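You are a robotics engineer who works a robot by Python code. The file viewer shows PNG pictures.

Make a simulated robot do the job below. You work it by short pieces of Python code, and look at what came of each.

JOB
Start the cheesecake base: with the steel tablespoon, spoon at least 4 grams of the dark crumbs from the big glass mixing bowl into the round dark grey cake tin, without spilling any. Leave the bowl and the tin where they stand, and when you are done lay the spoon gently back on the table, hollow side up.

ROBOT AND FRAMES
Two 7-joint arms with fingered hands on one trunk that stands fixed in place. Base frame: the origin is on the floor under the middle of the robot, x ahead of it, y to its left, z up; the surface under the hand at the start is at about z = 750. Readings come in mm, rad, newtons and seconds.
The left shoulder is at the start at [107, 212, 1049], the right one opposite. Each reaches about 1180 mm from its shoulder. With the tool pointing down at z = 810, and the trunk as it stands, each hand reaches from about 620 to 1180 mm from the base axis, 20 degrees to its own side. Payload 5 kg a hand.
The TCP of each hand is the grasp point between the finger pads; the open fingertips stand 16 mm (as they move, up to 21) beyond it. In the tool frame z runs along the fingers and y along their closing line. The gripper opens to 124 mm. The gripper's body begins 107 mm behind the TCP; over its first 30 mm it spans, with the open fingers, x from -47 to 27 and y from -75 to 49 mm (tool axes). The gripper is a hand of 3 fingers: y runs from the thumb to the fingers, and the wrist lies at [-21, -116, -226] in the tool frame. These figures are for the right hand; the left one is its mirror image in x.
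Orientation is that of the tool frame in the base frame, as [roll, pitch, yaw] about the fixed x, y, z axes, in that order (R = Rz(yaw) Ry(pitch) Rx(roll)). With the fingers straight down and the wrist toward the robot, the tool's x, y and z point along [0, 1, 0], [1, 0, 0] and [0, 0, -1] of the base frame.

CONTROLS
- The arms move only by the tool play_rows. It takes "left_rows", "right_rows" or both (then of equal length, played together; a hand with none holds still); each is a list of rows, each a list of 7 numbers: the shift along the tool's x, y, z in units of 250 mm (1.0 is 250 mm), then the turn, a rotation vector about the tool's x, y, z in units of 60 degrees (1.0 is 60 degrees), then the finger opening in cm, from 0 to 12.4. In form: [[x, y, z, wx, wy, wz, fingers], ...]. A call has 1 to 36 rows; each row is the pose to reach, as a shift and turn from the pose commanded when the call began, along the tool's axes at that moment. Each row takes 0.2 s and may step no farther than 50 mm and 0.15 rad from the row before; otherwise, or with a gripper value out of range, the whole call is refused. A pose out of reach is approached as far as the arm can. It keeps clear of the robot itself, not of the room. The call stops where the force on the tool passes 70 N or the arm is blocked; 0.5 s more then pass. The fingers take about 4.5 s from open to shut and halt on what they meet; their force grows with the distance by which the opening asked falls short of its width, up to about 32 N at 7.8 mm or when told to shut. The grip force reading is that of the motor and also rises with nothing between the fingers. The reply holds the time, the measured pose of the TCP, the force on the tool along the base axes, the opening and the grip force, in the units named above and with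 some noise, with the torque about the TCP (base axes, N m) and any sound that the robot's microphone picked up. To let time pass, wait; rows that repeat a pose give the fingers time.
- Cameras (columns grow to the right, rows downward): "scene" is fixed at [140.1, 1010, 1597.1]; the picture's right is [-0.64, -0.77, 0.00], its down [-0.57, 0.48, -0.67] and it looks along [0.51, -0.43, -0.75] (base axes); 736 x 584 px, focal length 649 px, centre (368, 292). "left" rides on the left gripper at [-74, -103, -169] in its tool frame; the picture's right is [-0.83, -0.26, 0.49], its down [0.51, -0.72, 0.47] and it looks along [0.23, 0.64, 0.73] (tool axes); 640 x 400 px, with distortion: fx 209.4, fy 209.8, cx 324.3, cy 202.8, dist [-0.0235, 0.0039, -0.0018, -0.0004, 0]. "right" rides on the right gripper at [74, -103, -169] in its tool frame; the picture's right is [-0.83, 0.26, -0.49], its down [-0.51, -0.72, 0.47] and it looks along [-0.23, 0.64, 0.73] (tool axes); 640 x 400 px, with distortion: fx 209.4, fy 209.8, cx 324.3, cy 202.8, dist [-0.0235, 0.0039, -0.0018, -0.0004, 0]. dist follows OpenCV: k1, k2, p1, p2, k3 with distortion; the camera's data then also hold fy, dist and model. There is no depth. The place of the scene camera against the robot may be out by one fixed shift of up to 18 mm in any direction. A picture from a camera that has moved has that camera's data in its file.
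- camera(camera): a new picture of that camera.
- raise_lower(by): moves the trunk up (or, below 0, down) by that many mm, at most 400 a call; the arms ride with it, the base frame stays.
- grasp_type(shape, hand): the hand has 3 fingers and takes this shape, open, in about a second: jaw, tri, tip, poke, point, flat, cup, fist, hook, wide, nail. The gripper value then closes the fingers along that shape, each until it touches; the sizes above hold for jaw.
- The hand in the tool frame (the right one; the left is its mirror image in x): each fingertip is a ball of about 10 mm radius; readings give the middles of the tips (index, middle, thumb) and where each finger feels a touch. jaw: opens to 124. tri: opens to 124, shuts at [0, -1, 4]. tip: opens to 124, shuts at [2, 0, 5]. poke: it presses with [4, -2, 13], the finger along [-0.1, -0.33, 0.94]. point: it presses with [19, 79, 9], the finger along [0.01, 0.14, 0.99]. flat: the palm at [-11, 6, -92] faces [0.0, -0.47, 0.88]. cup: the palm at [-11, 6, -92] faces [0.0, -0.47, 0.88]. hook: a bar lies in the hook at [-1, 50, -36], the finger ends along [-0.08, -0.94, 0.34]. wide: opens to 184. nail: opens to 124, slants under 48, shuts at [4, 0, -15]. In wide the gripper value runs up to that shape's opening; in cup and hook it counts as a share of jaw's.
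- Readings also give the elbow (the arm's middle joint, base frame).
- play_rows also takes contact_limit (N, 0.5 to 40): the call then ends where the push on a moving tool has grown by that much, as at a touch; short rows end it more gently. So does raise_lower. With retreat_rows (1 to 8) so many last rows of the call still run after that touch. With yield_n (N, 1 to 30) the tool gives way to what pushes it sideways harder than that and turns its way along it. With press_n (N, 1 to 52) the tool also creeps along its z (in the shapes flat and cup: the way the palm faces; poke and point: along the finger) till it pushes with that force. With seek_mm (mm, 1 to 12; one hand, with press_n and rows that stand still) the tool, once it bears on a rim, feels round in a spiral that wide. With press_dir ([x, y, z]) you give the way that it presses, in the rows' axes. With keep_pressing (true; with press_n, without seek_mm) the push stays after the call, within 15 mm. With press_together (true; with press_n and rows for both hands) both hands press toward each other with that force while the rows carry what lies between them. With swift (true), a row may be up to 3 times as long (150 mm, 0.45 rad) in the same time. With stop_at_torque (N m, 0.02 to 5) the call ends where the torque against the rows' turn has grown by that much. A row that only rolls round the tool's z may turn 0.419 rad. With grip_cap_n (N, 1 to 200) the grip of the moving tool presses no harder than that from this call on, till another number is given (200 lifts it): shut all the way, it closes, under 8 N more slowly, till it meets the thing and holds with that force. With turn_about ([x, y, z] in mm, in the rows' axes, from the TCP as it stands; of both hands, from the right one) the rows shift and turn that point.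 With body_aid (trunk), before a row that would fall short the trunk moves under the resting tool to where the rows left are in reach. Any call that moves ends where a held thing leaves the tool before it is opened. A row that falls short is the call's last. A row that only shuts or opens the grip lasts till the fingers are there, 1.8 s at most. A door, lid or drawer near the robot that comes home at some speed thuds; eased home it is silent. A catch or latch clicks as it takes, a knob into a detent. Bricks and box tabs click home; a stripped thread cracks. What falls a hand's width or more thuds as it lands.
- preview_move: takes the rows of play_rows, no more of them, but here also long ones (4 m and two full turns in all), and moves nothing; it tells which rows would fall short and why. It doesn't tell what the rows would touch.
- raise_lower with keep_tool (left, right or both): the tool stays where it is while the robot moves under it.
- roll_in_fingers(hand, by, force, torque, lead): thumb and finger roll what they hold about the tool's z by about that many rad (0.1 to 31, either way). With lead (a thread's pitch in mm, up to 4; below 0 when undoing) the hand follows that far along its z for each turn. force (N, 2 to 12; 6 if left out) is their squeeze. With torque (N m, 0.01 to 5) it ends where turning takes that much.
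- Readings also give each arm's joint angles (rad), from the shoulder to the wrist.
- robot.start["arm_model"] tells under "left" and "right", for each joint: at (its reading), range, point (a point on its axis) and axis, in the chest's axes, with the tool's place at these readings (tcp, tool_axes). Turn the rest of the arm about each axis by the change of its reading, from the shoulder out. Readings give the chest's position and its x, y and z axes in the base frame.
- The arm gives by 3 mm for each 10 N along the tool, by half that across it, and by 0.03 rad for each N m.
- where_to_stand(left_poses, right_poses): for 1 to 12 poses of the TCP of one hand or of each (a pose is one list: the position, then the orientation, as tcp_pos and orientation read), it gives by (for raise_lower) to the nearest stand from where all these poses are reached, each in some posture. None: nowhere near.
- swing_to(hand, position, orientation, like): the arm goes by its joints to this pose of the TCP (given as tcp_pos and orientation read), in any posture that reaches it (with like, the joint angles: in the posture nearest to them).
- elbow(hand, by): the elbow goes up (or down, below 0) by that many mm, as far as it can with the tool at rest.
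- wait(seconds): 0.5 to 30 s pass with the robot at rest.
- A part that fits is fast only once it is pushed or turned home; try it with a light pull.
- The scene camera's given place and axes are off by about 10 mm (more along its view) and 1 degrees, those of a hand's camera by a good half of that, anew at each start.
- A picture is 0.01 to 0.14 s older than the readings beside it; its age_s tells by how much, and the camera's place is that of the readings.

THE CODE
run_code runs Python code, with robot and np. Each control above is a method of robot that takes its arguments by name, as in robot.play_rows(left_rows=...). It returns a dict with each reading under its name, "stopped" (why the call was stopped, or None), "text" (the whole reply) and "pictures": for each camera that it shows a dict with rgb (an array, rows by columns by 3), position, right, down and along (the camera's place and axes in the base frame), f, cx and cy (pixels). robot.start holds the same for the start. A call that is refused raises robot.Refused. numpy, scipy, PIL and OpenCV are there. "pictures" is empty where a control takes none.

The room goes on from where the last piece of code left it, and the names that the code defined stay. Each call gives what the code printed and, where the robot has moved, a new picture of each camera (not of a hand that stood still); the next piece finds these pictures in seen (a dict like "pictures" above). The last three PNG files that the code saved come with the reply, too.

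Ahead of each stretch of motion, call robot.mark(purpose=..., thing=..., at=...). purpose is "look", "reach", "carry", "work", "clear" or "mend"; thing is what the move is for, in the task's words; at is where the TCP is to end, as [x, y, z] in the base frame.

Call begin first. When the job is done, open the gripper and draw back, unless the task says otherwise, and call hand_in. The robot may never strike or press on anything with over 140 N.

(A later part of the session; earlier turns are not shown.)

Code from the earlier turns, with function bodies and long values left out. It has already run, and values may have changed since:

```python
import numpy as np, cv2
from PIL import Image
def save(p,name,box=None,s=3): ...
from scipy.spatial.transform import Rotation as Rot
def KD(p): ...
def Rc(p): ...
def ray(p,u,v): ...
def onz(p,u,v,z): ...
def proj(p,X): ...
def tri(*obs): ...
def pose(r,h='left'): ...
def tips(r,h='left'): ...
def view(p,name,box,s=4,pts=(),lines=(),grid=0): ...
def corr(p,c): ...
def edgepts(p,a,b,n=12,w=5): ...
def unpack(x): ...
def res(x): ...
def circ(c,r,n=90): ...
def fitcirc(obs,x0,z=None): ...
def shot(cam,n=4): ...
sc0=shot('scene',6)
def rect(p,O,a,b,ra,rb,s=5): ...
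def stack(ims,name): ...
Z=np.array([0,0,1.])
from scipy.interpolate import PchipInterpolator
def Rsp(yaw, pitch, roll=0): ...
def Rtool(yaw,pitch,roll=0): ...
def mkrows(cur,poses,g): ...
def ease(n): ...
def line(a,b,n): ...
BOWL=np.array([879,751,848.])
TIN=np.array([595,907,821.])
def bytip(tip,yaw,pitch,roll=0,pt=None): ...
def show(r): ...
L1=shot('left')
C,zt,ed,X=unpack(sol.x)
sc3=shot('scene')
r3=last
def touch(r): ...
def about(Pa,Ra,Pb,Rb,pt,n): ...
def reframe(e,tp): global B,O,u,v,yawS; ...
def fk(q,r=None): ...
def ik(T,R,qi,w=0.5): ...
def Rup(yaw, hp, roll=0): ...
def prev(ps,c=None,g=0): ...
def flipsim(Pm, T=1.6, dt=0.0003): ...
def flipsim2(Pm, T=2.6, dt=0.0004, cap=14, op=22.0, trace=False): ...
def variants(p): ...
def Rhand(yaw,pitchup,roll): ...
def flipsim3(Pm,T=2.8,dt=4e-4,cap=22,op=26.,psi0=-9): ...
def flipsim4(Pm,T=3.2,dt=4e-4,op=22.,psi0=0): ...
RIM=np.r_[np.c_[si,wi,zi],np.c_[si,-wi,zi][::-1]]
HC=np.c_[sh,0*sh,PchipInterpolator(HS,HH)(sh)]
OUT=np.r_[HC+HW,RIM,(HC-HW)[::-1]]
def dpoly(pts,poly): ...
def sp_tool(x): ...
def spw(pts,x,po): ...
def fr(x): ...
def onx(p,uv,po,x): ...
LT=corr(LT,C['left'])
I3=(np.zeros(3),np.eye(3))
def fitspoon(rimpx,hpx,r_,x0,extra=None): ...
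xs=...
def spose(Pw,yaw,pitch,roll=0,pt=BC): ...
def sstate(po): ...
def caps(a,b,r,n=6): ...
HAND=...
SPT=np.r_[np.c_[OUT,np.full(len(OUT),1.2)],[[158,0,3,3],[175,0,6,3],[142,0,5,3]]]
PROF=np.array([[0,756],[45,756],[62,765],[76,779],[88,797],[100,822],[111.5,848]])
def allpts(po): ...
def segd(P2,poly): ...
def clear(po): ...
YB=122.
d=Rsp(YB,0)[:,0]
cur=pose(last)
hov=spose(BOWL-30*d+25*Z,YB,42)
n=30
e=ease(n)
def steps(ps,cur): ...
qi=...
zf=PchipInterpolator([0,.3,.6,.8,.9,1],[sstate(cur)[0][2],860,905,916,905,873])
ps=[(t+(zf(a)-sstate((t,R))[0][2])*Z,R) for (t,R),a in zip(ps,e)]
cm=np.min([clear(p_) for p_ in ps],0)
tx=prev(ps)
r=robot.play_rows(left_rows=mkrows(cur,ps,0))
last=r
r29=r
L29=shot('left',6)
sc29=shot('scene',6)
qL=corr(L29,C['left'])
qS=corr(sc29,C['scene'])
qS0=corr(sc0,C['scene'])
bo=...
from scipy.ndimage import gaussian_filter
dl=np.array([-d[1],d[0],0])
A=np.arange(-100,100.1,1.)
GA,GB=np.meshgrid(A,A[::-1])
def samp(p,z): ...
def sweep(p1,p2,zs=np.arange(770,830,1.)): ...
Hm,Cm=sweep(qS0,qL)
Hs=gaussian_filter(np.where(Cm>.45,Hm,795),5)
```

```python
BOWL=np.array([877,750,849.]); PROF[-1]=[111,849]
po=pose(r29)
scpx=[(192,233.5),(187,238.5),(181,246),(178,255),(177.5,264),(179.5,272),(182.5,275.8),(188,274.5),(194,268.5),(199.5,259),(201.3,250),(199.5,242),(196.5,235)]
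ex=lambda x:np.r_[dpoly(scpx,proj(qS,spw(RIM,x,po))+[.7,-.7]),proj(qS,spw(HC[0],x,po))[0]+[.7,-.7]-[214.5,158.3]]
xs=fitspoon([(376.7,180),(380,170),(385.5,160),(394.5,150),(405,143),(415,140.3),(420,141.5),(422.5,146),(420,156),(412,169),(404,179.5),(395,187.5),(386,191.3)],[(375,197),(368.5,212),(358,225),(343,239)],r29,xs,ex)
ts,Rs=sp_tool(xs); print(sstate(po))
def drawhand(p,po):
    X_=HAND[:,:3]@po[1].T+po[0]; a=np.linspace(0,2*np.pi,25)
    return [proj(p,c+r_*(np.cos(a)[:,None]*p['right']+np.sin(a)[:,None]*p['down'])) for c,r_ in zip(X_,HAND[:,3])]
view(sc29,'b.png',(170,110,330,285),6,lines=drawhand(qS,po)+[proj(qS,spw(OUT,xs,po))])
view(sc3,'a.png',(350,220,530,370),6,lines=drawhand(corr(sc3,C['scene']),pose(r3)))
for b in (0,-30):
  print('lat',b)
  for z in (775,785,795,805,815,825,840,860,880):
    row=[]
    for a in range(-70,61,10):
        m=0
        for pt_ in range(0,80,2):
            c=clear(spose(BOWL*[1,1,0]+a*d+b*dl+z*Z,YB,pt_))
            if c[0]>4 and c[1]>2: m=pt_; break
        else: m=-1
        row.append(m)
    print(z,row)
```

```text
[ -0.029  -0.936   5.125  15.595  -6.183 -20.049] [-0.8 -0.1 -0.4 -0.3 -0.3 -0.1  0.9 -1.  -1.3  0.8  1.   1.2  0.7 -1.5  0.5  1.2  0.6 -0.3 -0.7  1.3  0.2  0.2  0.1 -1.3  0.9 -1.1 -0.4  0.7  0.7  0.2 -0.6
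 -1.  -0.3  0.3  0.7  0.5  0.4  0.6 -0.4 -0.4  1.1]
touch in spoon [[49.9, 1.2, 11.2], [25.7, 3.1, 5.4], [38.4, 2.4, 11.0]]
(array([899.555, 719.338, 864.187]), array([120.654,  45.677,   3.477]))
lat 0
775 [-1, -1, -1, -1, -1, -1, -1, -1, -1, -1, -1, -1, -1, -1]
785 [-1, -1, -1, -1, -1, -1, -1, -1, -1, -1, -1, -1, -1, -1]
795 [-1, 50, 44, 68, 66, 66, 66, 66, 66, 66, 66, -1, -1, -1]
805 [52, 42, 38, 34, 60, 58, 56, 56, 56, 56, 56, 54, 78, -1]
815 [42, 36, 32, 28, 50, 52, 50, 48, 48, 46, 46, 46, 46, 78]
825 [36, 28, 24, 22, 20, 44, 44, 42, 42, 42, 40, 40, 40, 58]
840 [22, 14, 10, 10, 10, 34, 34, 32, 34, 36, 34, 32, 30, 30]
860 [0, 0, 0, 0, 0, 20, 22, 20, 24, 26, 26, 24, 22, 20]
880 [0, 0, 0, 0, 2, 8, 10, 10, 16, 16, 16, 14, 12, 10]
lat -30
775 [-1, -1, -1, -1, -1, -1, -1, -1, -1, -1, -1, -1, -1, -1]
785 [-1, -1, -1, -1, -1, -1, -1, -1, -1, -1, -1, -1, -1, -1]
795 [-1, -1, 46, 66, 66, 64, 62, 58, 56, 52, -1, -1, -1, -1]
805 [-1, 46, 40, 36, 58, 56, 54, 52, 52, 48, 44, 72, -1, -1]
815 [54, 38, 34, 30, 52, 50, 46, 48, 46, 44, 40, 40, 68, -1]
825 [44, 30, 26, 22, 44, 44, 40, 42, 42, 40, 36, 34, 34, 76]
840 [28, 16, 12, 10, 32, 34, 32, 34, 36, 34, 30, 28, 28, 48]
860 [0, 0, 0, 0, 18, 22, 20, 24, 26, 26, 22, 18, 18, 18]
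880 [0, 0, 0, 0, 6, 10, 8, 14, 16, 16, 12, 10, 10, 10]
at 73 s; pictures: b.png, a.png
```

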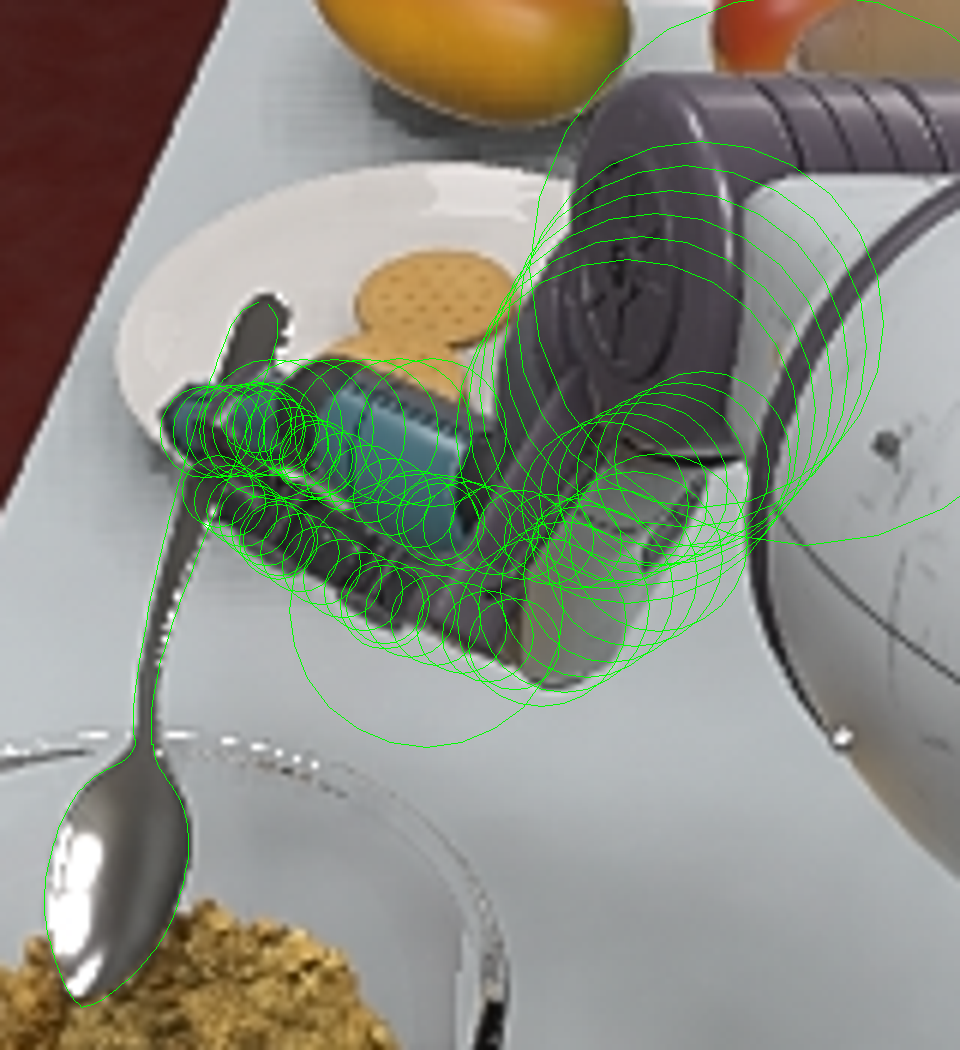

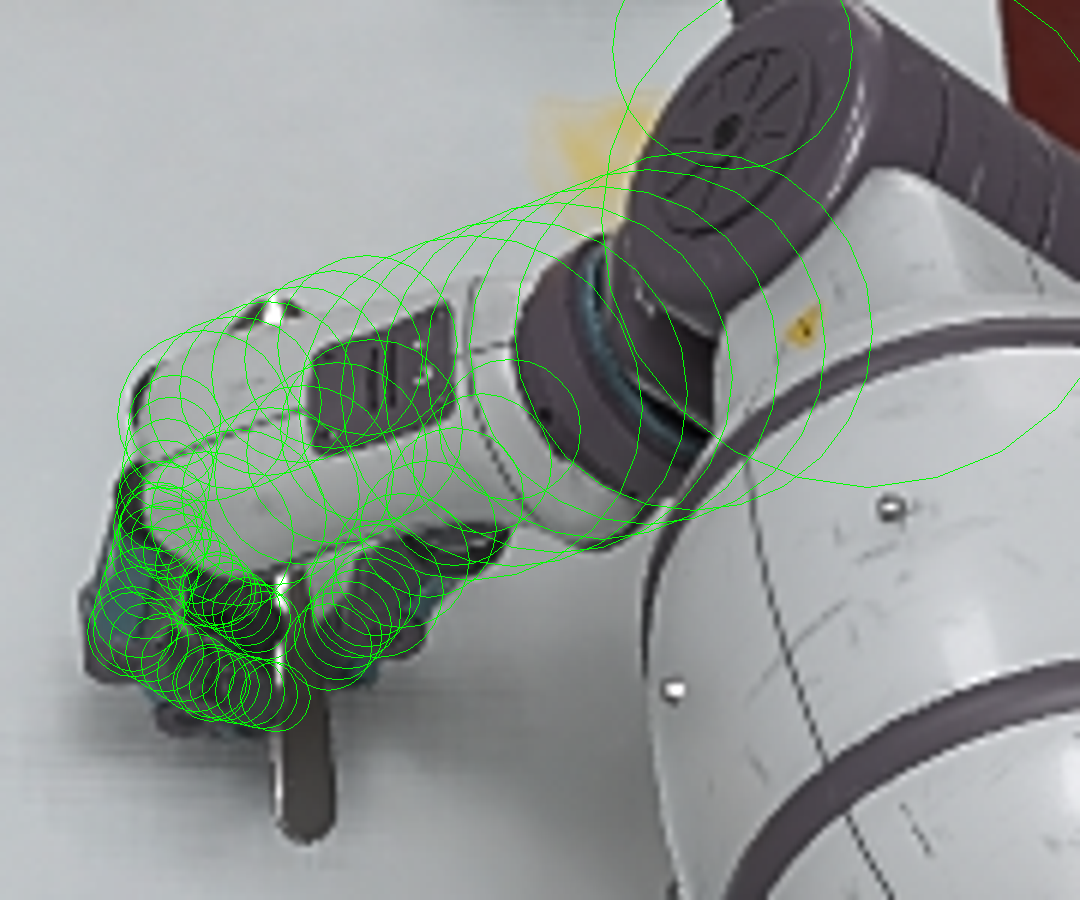

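```python
def rimpose(sr,g,th,yaw=YB,roll=0,b=0):
    d_=Rsp(yaw,0)[:,0]; l_=np.array([-d_[1],d_[0],0])
    return spose(BOWL-np.sqrt(111**2-b*b)*d_+b*l_,yaw,th,roll,pt=np.array([sr,0,np.interp(sr,[40,75,100,200],[9.5,16,18,18])-4.2-g]))
def keypath(cur,keys,ns):
    # smooth path through spoon states
    st=[np.r_[sstate(p_)[0],sstate(p_)[1]] for p_ in [cur]+keys]; tk=np.r_[0,np.cumsum(ns)]
    st=np.array(st); st[:,3]=np.degrees(np.unwrap(np.radians(st[:,3])))
    from scipy.interpolate import CubicHermiteSpline
    dv=PchipInterpolator(tk,st).derivative()(tk); dv[0]=dv[-1]=0
    return [spose(x[:3],*x[3:]) for x in CubicHermiteSpline(tk,st,dv)(np.arange(1,tk[-1]+1))]
def report(ps,c=BOWL,d_=None,k=1):
    d_=d if d_ is None else d_
    for po in ps[k-1::k]:
        a,b=sstate(po); tp=spw([194,0,14.5],xs,po)[0]
        print('ctr %.0f %.0f tip %.0f %.0f'%((a-c)@d_,a[2],(tp-c)@d_,tp[2]),b.round(),clear(po).round(1))
cur=pose(last)
keys=[rimpose(122,22,55),rimpose(98,13,54),rimpose(79,7,50),rimpose(75,6,45)]
ps=keypath(cur,keys,[7,5,5,3]); report(ps); print(steps(ps,cur),prev(ps)[:30])
report([rimpose(s_,5,th) for s_ in(70,73) for th in(42,33,22,10,3)])
lines=[proj(qS,circ([*BOWL[:2],z],r_+2)) for r_,z in PROF[1:]]
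view(sc29,'b.png',(95,220,270,365),5,lines=lines)
view(L1,'a.png',(225,45,345,155),7,lines=[proj(corr(L1,C['left']),circ([*BOWL[:2],z],r_+2)) for r_,z in PROF[1:]])
```

```text
ctr -40 863 tip -15 840 [121.  46.   3.] [ 49.6  51.  231.2  88.5]
ctr -45 859 tip -20 836 [121.  48.   3.] [ 48.7  45.5 235.4  84.4]
ctr -51 854 tip -28 830 [121.  49.   2.] [ 47.6  37.8 236.7  78.5]
ctr -59 848 tip -36 823 [121.  51.   1.] [ 46.6  29.2 231.9  71.6]
ctr -65 842 tip -43 816 [122.  53.   1.] [ 45.5  21.  227.2  64.3]
ctr -70 835 tip -49 809 [122.  54.   0.] [ 44.1  14.5 223.   57.5]
ctr -72 830 tip -51 803 [122.  55.  -0.] [ 41.5  10.8 219.3  51.8]
ctr -72 825 tip -51 798 [122.  55.  -0.] [ 37.8   9.3 215.7  46.8]
ctr -71 820 tip -49 793 [122.  55.   0.] [ 33.6   8.5 211.8  41.7]
ctr -69 814 tip -47 788 [122.  55.  -0.] [ 29.4   7.9 207.8  36.7]
ctr -67 810 tip -45 783 [122.  54.   0.] [ 25.5   7.6 204.   32.2]
ctr -65 806 tip -43 779 [122.  54.   0.] [ 22.2   7.5 200.9  28.3]
ctr -63 802 tip -41 776 [122.  54.  -0.] [ 19.2   7.5 198.3  24.7]
ctr -61 798 tip -39 772 [122.  53.  -0.] [ 15.5   7.3 196.1  21.2]
ctr -58 795 tip -36 769 [122.  52.   0.] [ 12.2   7.5 194.5  18.2]
ctr -56 793 tip -33 767 [122.  51.  -0.] [  9.4   6.7 193.9  16.2]
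ctr -53 792 tip -30 767 [122.  50.  -0.] [  7.5   6.2 194.5  15.7]
ctr -50 792 tip -26 768 [122.  48.   0.] [  6.    6.4 197.6  17. ]
ctr -47 793 tip -22 770 [122.  46.   0.] [  4.8   5.8 202.   18.8]
ctr -46 794 tip -21 771 [122.  45.   0.] [  4.3   5.5 204.2  19.8]
(np.float64(5.692119232366025), 0.03860594563626713) every row is in reach
left fin
ctr -40 794 tip -13 772 [122.  42.   0.] [  0.4   4.6 207.3  21.2]
ctr -32 806 tip -2 789 [122.  33.  -0.] [  0.4   4.7 218.6  37.5]
ctr -25 821 tip 7 811 [122.  22.   0.] [  0.3   4.7 209.7  56.8]
ctr -21 840 tip 13 836 [122.  10.   0.] [  0.1   4.7 205.7  54.3]
ctr -21 851 tip 13 851 [122.   3.   0.] [ -0.3   4.7 206.9  50.7]
ctr -42 795 tip -16 774 [122.  42.   0.] [  3.    4.6 210.3  22.8]
ctr -35 807 tip -5 790 [122.  33.  -0.] [  3.    4.6 221.   38.7]
ctr -28 822 tip 4 811 [122.  22.   0.] [  3.    4.6 212.3  57.4]
ctr -24 840 tip 10 836 [122.  10.   0.] [  2.9   4.7 208.3  54.2]
ctr -24 851 tip 10 851 [122.   3.   0.] [  2.6   4.7 209.5  50.3]
at 73 s; pictures: scene, b.png, a.png
```

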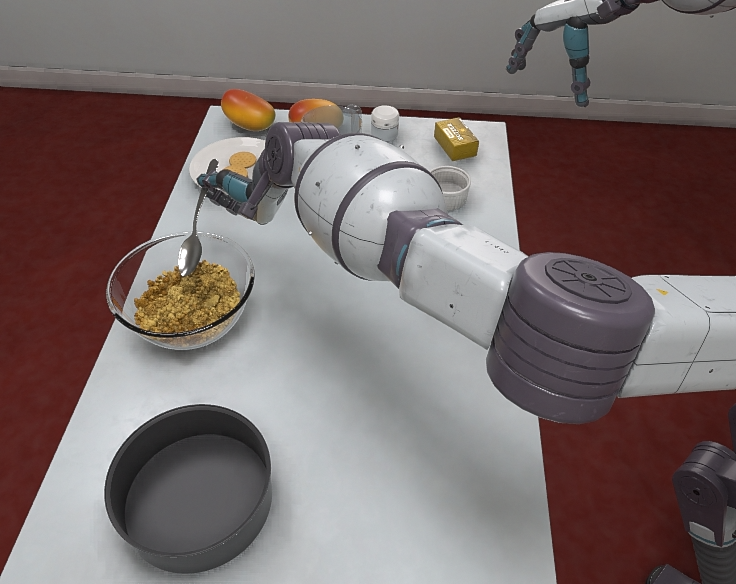

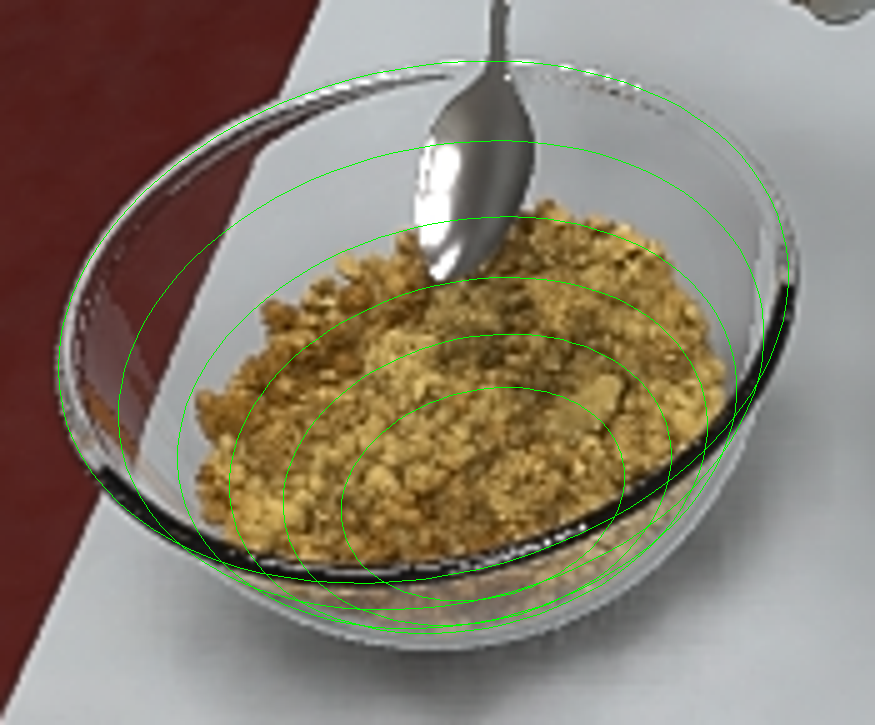

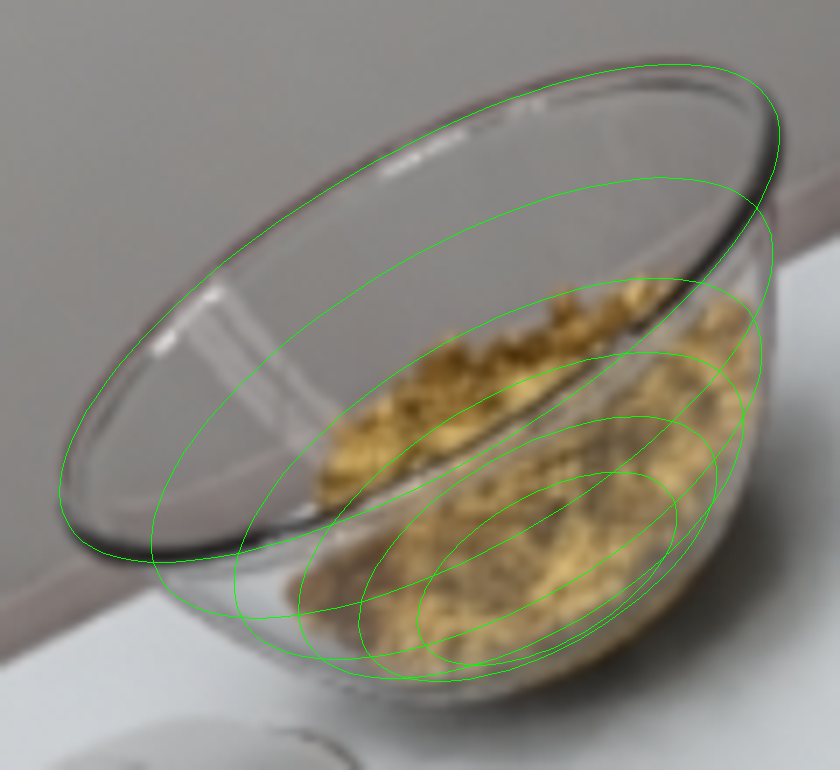

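```python
robot.mark(purpose='work',thing='dark crumbs in the glass mixing bowl',at=[float(a) for a in ps[-1][0]])
r=robot.play_rows(left_rows=mkrows(cur,ps,0),contact_limit=4)
show(r); last=r; touch(r); report([pose(r)])
def look(box=(95,170,295,360),lbox=(260,30,560,290)):
    Lx=shot('left'); sx=shot('scene'); qS=corr(sx,C['scene'])
    view(Lx,'c.png',lbox,4,lines=[proj(LT,spw(OUT,xs,I3))])
    view(sx,'b.png',box,5,lines=[proj(qS,spw(OUT,xs,pose(last)))])
    return Lx,sx
L30,sc30=look()
```

```text
stopped: None
t: 77.1
left_tcp_pos: [942.7, 635.0, 877.4]
left_orientation: [-1.694, -0.36, -1.098]
left_contact_force: [0.3, 0.0, 0.0]
left_torque: [-0.03, -0.02, 0.04]
left_opening: 1.6
left_grasp_force: 30.1
left_shape: jaw
left_fingertips: [[-7.3, 7.0, 4.3], [16.0, 4.3, 2.9], [0.7, -10.4, 2.3]]
left_touch: [[-8.0, -0.2, 2.6], [15.0, -3.1, 4.0], [1.6, -2.7, 3.4]]
left_joint angles: [-0.321, 2.056, 0.656, 1.484, 1.253, -0.478, -1.843]
left_elbow: [325.5, 628.3, 1156.2]
left joints allow a turn about the tool's z of: [3.142, -0.873]
touch-tip: [[-0.7, -7.2, -1.7], [-1.0, -7.4, 1.1], [0.9, 7.7, 1.1]]
ctr -46 796 tip -21 773 [122.  45.   0.] [  5.1   6.8 205.7  21.9]
at 82 s; pictures: scene, left, c.png, b.png
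```

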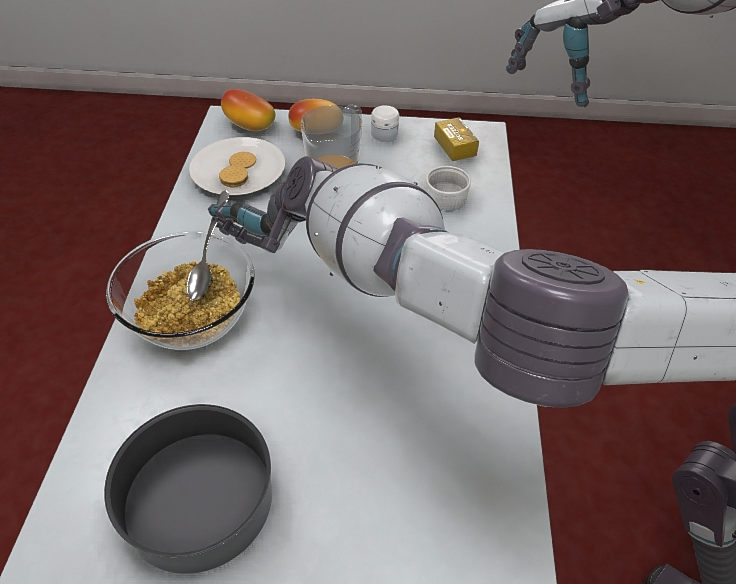

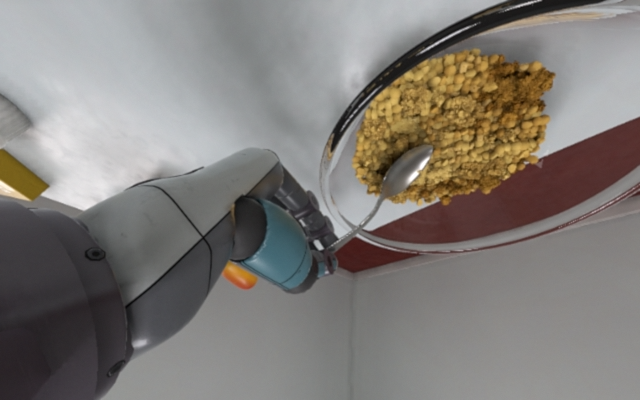

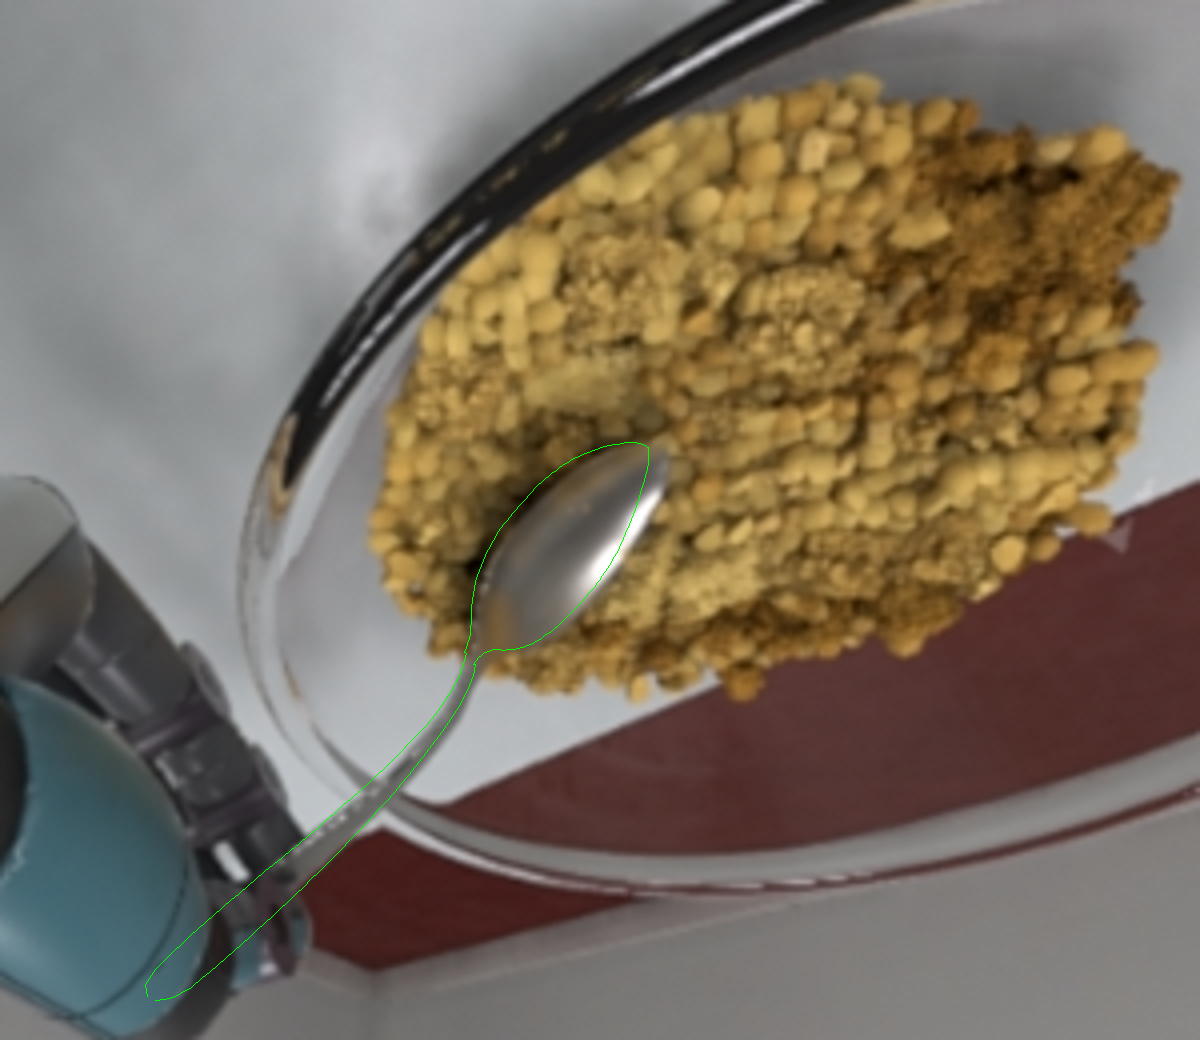

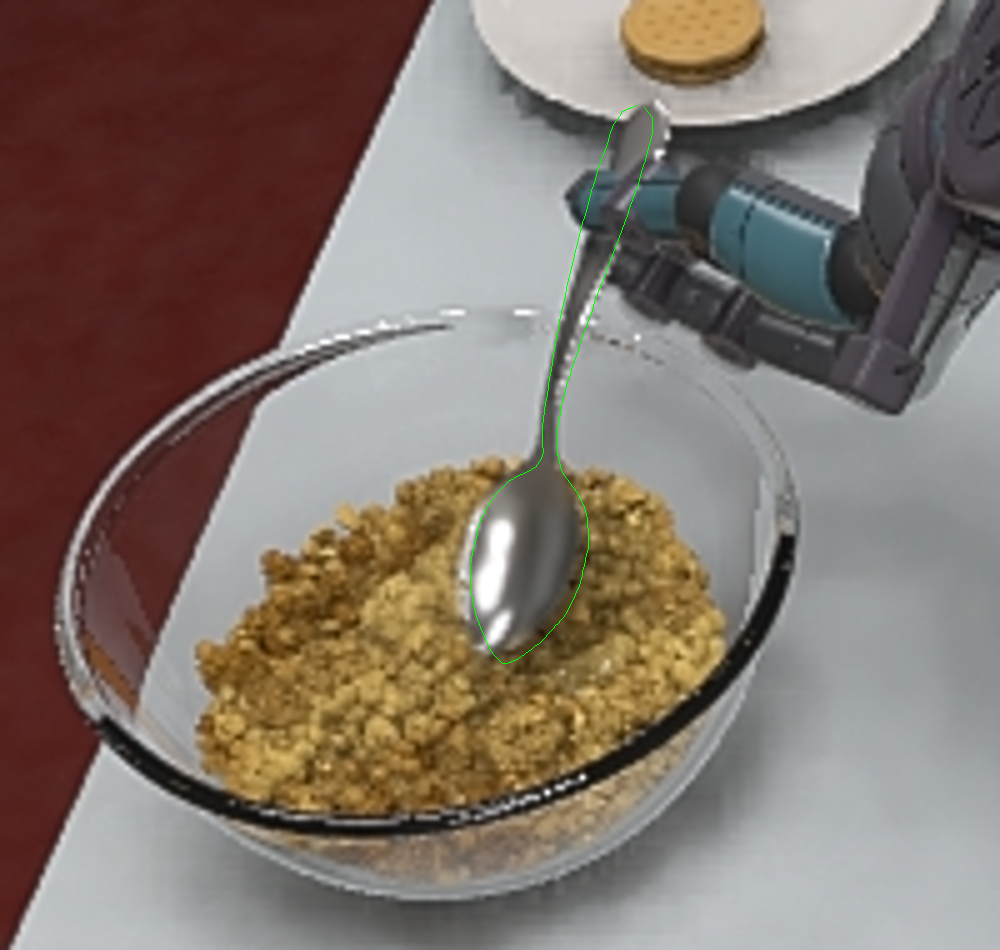

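```python
qL=corr(L30,C['left']); qS=corr(sc30,C['scene'])
zs=np.arange(752,825,1.)
Hm,Cm=sweep(qS,qL,zs)
print(np.where(Cm>.4,Hm,0)[20:181:10,20:191:10].astype(int))
ims=[]
for z in (775,):
    a=np.hstack([samp(qS0,z+10),samp(corr(L29,C['left']),z+10)]); b=np.hstack([samp(qS,z+10),samp(qL,z+10)])
Image.fromarray(np.vstack([a,b]).astype(np.uint8)).resize((1407,1407),Image.BICUBIC).save('a.png')
Image.fromarray(np.hstack([sc0['rgb'][225:355,100:260],sc30['rgb'][225:355,100:260]])).resize((1600,650),Image.BICUBIC).save('b.png')
```

```text
[[  0   0 765 782 793 798 815 818   0   0   0 752 753   0   0 799 798 803]
 [  0   0 760   0 793 794 794   0   0   0   0   0   0 782 787 797 801 807]
 [  0   0   0 799 793 793 793 764 764   0   0   0   0 783 790 798 808 811]
 [  0   0 800   0 792 793 791 790 763   0   0   0   0   0   0   0   0 811]
 [809 809 798 793 790 785 788 789 790 790 790   0   0   0   0   0   0 810]
 [809 808   0 791 791 783   0   0   0 790 789   0   0   0   0   0   0   0]
 [807 807 799 790 791 778   0   0 824 788 787   0 767 767   0   0   0   0]
 [806 798 797 797 795 795   0 780 782 785 785 783   0   0   0   0 791 792]
 [805   0 761 804 797 794   0   0 782 783 783 782 782   0   0 790 790   0]
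 [  0   0 822 807 804 794 794   0 784 784 785 785 782 783   0   0   0   0]
 [762 755 820 759   0 799 795 793 786 786 786 787 787   0 803   0   0   0]
 [795 818 756   0   0 800 800 796 793 793 795 793 792 791 800 785 785 786]
 [801 801 793 794   0   0 798 797 797 799 794 793 792 792 784 784 784 784]
 [801 800 796 793   0   0 796 796 797 797 768 819   0 792   0 783 783   0]
 [798 798 796 793 793 794 793 794 794 794 794   0 797   0   0   0   0   0]
 [778 795 795 793 793 793 793 792   0 793   0   0   0   0   0   0 808 808]
 [  0   0   0   0 793 793 791   0   0   0   0 764   0   0   0   0 807 808]]
at 82 s; pictures: a.png, b.png
```

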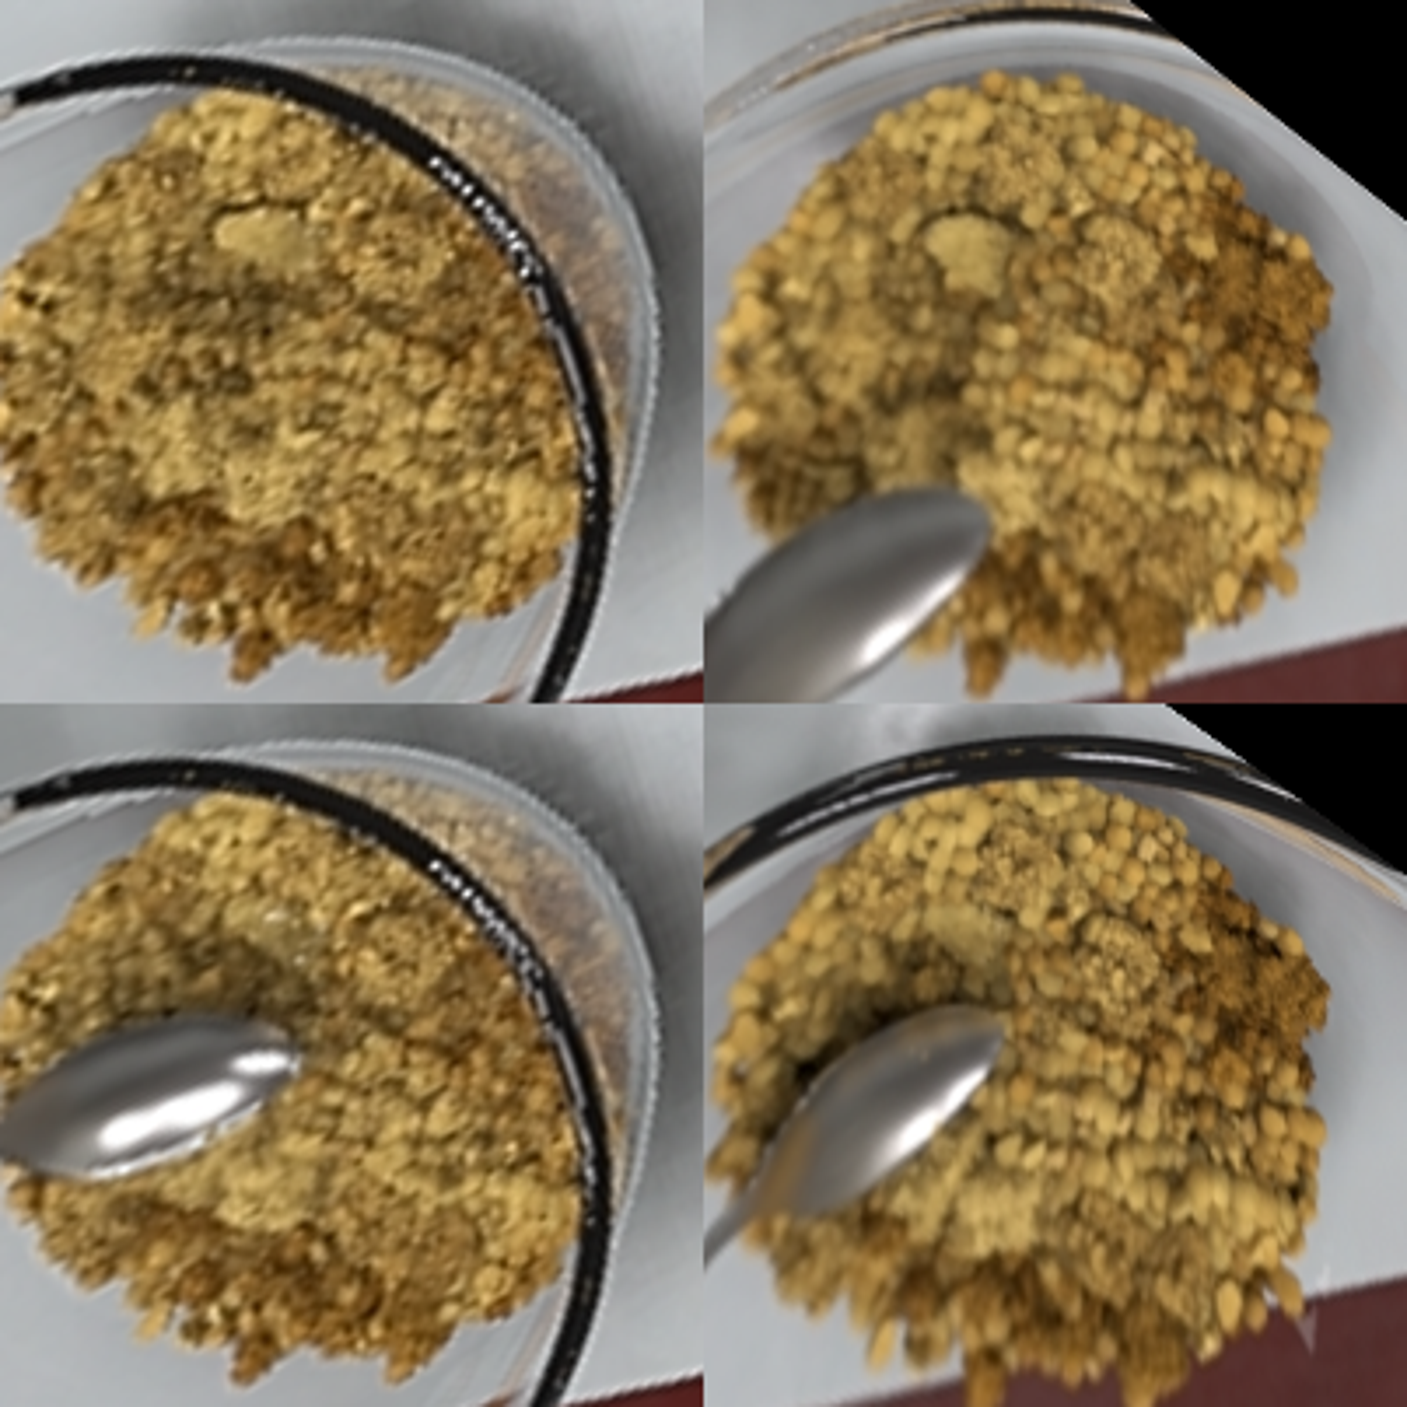

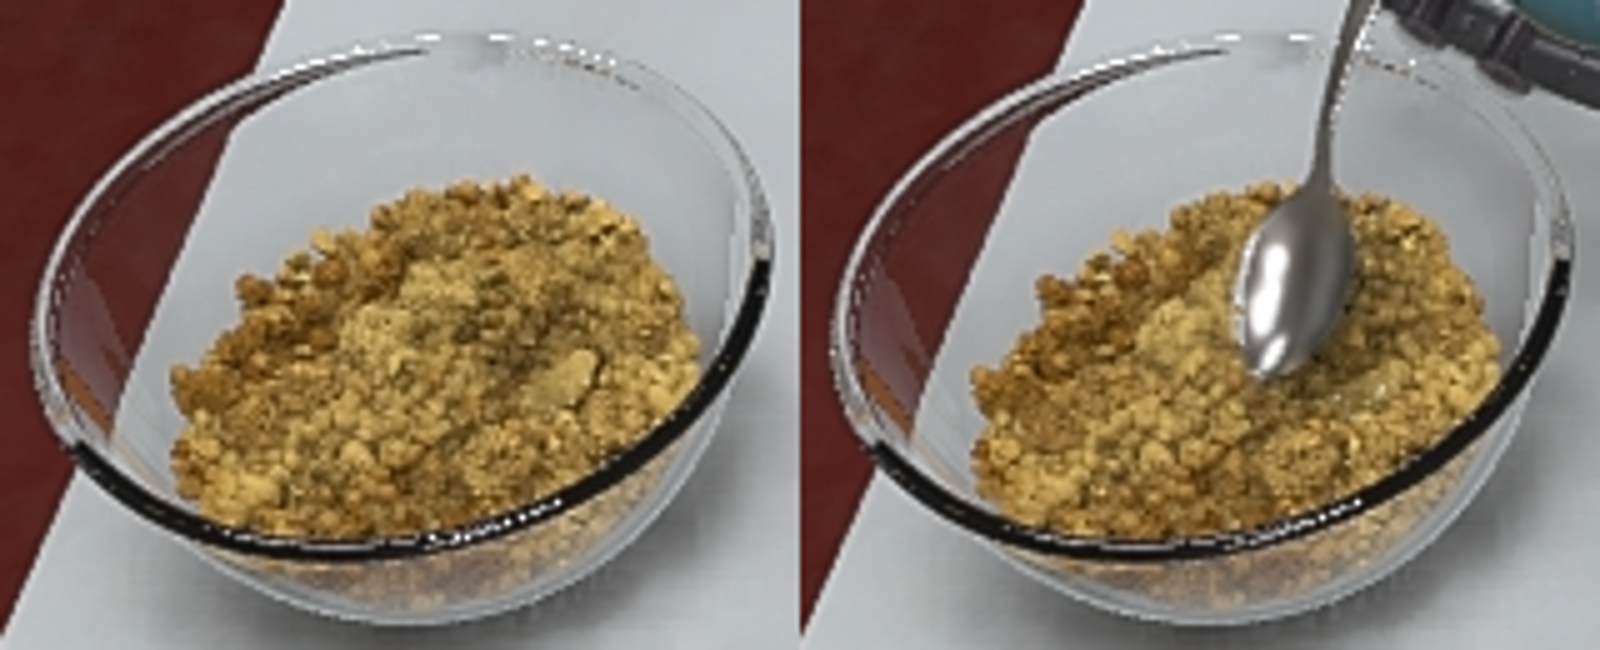

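```python
PROF=np.array([[0,754],[45,754],[66,765],[80,779],[91,797],[102,822],[111,849]])
def minsr(g,th,roll,b,yaw=YB,m=3.5):
    for sr in np.arange(62,120,1.):
        if all(clear(rimpose(sr+k,g,th,yaw,roll,b))[0]>m for k in(0,6)): return sr
def rep2(po):
    a,b=sstate(po); tp=spw([194,0,14.5],xs,po)[0]
    return 'ctr %.0f %.0f %.0f tip %.0f %.0f %.0f '%((a-BOWL)@d,(a-BOWL)@dl,a[2],(tp-BOWL)@d,(tp-BOWL)@dl,tp[2])+str(b.round())+str(clear(po).round(1))
for b in (-50,-40,-25,0,40,55):
    for th,ro in ((50,25),(45,10),(40,0),(28,0),(10,0)):
        sr=minsr(5,th,ro,b); print(b,sr,rep2(rimpose(sr,5,th,YB,ro,b)))
```

```text
-50 94.0 ctr -54 -52 801 tip -31 -53 776 [122.  50.  25.][  3.6  -4.6 219.3  24.8]
-50 98.0 ctr -53 -51 808 tip -27 -51 785 [122.  45.  10.][  3.7  -1.9 225.7  34. ]
-50 97.0 ctr -48 -50 812 tip -21 -50 791 [122.  40.  -0.][  4.3   3.2 234.2  40. ]
-50 97.0 ctr -42 -50 823 tip -11 -50 809 [122.  28.   0.][  4.1   3.7 251.1  57.1]
-50 96.0 ctr -35 -50 842 tip -2 -50 838 [122.  10.   0.][  3.7   4.5 244.4  56.2]
-40 93.0 ctr -58 -42 800 tip -34 -43 775 [122.  50.  25.][  4.   -4.5 217.9  24.1]
-40 94.0 ctr -54 -41 805 tip -29 -41 783 [122.  45.  10.][  4.    2.4 222.9  31.4]
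-40 90.0 ctr -47 -40 807 tip -20 -40 787 [122.  40.  -0.][  4.2   3.8 229.4  35.9]
-40 89.0 ctr -39 -40 820 tip -8 -40 806 [122.  28.   0.][  3.5   4.2 243.2  53.9]
-40 90.0 ctr -34 -40 841 tip 0 -40 837 [122.  10.   0.][  4.    4.8 237.5  55.6]
-25 90.0 ctr -60 -27 798 tip -37 -28 773 [122.  50.  25.][  4.3   0.5 213.6  21.9]
-25 87.0 ctr -53 -26 801 tip -28 -26 778 [122.  45.  10.][  4.1   3.  216.8  26.8]
-25 80.0 ctr -43 -25 802 tip -16 -25 781 [122.  40.  -0.][  4.3   4.1 221.6  30.1]
-25 79.0 ctr -34 -25 816 tip -3 -25 802 [122.  28.   0.][  3.6   4.3 231.4  49.9]
-25 83.0 ctr -31 -25 841 tip 2 -25 837 [122.  10.   0.][  4.3   4.9 227.3  55. ]
0 82.0 ctr -57 -2 792 tip -34 -3 767 [122.  50.  25.][  4.1   1.9 201.5  16.2]
0 76.0 ctr -48 -1 794 tip -22 -1 771 [122.  45.  10.][  4.1   3.6 204.9  19.7]
0 74.0 ctr -41 -0 798 tip -14 -0 778 [122.  40.  -0.][  4.    4.5 216.7  26.7]
0 74.0 ctr -32 0 814 tip -1 0 800 [122.  28.   0.][  4.    4.6 217.5  48. ]
0 74.0 ctr -25 -0 840 tip 9 -0 836 [122.  10.   0.][  3.8   4.6 209.2  54.2]
40 72.0 ctr -43 37 785 tip -19 37 760 [122.  50.  25.][  3.9   1.7 180.3   9.2]
40 70.0 ctr -35 39 790 tip -10 39 767 [122.  45.  10.][  3.9   4.3 192.1  16.1]
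40 70.0 ctr -30 40 796 tip -3 40 776 [122.  40.  -0.][  4.1   3.3 202.7  24.7]
40 70.0 ctr -21 40 813 tip 10 40 798 [122.  28.   0.][  4.2   3.9 190.   46.8]
40 70.0 ctr -14 40 840 tip 20 40 836 [122.  10.   0.][  4.2   4.7 181.1  54.3]
55 70.0 ctr -34 52 784 tip -11 51 759 [122.  50.  25.][  3.7  -3.7 172.5   7.8]
55 70.0 ctr -28 54 790 tip -3 54 767 [122.  45.  10.][  4.2   2.9 187.6  16.1]
55 70.0 ctr -23 55 796 tip 4 55 776 [122.  40.  -0.][  4.3   2.7 190.7  24.7]
55 70.0 ctr -14 55 813 tip 17 55 798 [122.  28.   0.][  4.2   3.5 177.8  46.8]
55 70.0 ctr -7 55 840 tip 27 55 836 [122.  10.   0.][  4.    4.7 168.8  54.3]
at 82 s; pictures: none, as the robot has not moved
```

```python
cur=pose(last)
def rk(yaw,b,th,ro,g=5,m=3.5): return rimpose(minsr(g,th,ro,b,yaw,m),g,th,yaw,ro,b)
keys=[rk(131,18,48,-18,6),rk(139,42,48,-13),rk(124,49,45,-3),rk(114,49,42,0)]
ps=keypath(cur,keys,[6,5,5,4])
for p_ in ps[1::2]: print(rep2(p_))
tx=prev(ps); print(steps(ps,cur),tx[:30]); cm=np.min([clear(p_) for p_ in ps],0); print(cm)
assert cm.min()>2 and tx.startswith('every')
robot.mark(purpose='work',thing='dark crumbs in the glass mixing bowl',at=[float(a) for a in ps[-1][0]])
r=robot.play_rows(left_rows=mkrows(cur,ps,0),contact_limit=3.5)
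show(r); last=r; touch(r); print(rep2(pose(r)))
def look(box=(95,170,295,360),lbox=(260,30,560,290),n=1):
    Lx=shot('left',n); sx=shot('scene',n); qS=corr(sx,C['scene'])
    view(Lx,'c.png',lbox,4,lines=[proj(LT,spw(OUT,xs,I3))])
    view(sx,'b.png',box,5,lines=[proj(qS,spw(OUT,xs,pose(last)))])
    return Lx,sx
L31,sc31=look()
```

```text
ctr -46 2 794 tip -21 3 771 [124.  46.  -4.][  4.9   5.8 208.   19.4]
ctr -46 7 789 tip -22 10 766 [127.  47. -13.][  4.7   3.7 221.3  14.6]
ctr -47 13 787 tip -23 18 763 [131.  48. -18.][  3.6   2.4 230.1  11.8]
ctr -48 20 787 tip -25 26 763 [135.  48. -17.][  4.4   1.2 228.7  11.5]
ctr -50 27 786 tip -27 35 762 [138.  48. -14.][  5.    0.5 227.1  11.3]
ctr -46 34 787 tip -23 41 763 [138.  48. -11.][  3.2   0.5 221.5  11.6]
ctr -40 42 788 tip -15 46 765 [131.  47.  -7.][  3.    1.8 212.1  13.7]
ctr -33 48 790 tip -8 49 767 [124.  45.  -3.][  4.3   2.3 200.7  16.2]
ctr -26 51 792 tip 0 49 770 [118.  43.  -1.][  4.5   2.6 186.7  19.3]
ctr -21 52 794 tip 5 49 772 [114.  42.  -0.][  4.3   2.9 180.1  21.2]
(np.float64(9.665783461111733), 0.10530085292175116) every row is in reach
left fin
[  2.848   0.35  180.118  11.276]
Traceback (most recent call last):
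  File "code65", line 7, in <module>
    assert cm.min()>2 and tx.startswith('every')
           ^^^^^^^^^^^^^^^^^^^^^^^^^^^^^^^^^^^^^
AssertionError
at 82 s; pictures: scene
```

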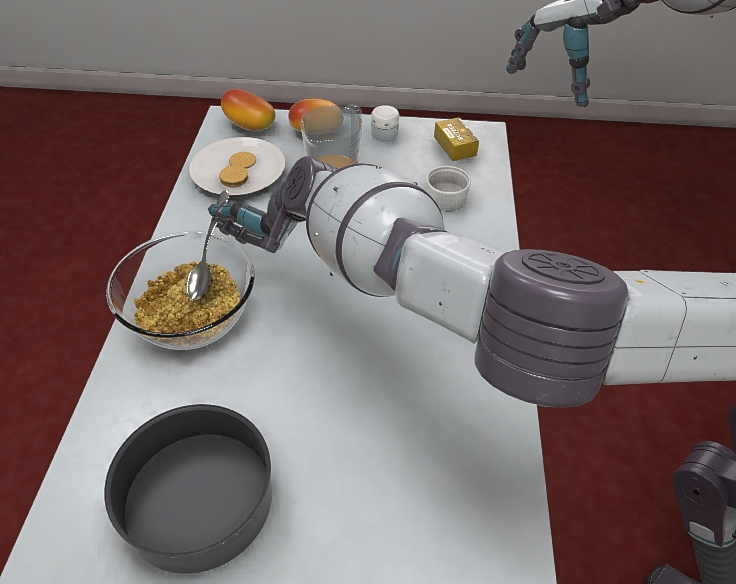

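```python
keys=[rk(131,18,48,-16,7.5),rk(139,42,47.5,-12,7.5),rk(124,49,45.5,-3,6),rk(114,49,42,0,5.5)]
ps=keypath(cur,keys,[6,5,5,4])
tx=prev(ps); print(steps(ps,cur),tx[:30]); cm=np.min([clear(p_) for p_ in ps],0); print(cm)
assert cm.min()>2 and tx.startswith('every')
robot.mark(purpose='work',thing='dark crumbs in the glass mixing bowl',at=[float(a) for a in ps[-1][0]])
r=robot.play_rows(left_rows=mkrows(cur,ps,0),contact_limit=3.5)
show(r); last=r; touch(r); print(rep2(pose(r)))
def look(box=(95,170,295,360),lbox=(260,30,560,290),n=1):
    Lx=shot('left',n); sx=shot('scene',n); qS=corr(sx,C['scene'])
    view(Lx,'c.png',lbox,4,lines=[proj(LT,spw(OUT,xs,I3))])
    view(sx,'b.png',box,5,lines=[proj(qS,spw(OUT,xs,pose(last)))])
    return Lx,sx
L31,sc31=look()
```

```text
(np.float64(9.393551539115832), 0.09720334928696397) every row is in reach
left fin
[  2.627   2.486 180.133  13.432]
stopped: None
t: 87.1
left_tcp_pos: [874.0, 619.3, 870.6]
left_orientation: [-1.694, -0.311, -1.229]
left_contact_force: [-0.4, 0.4, -0.5]
left_torque: [-0.02, 0.03, -0.05]
left_opening: 1.9
left_grasp_force: 30.3
left_shape: jaw
left_fingertips: [[-6.2, 6.9, 4.0], [16.6, 3.0, 1.8], [0.7, -10.4, 2.3]]
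left_touch: [[-7.2, -0.2, 2.3], [14.9, -3.8, 2.2], [1.6, -4.4, 2.3]]
left_joint angles: [-0.202, 1.88, 0.618, 1.682, 1.21, -0.531, -2.011]
left_elbow: [253.5, 663.3, 1134.1]
left joints allow a turn about the tool's z of: [3.316, -0.698]
touch-tip: [[-1.0, -7.1, -1.7], [-1.7, -6.8, 0.4], [0.9, 6.0, 0.0]]
ctr -21 54 793 tip 5 51 772 [114.  42.  -0.][  4.7   2.1 180.   20.7]
at 89 s; pictures: scene, left, c.png, b.png
```

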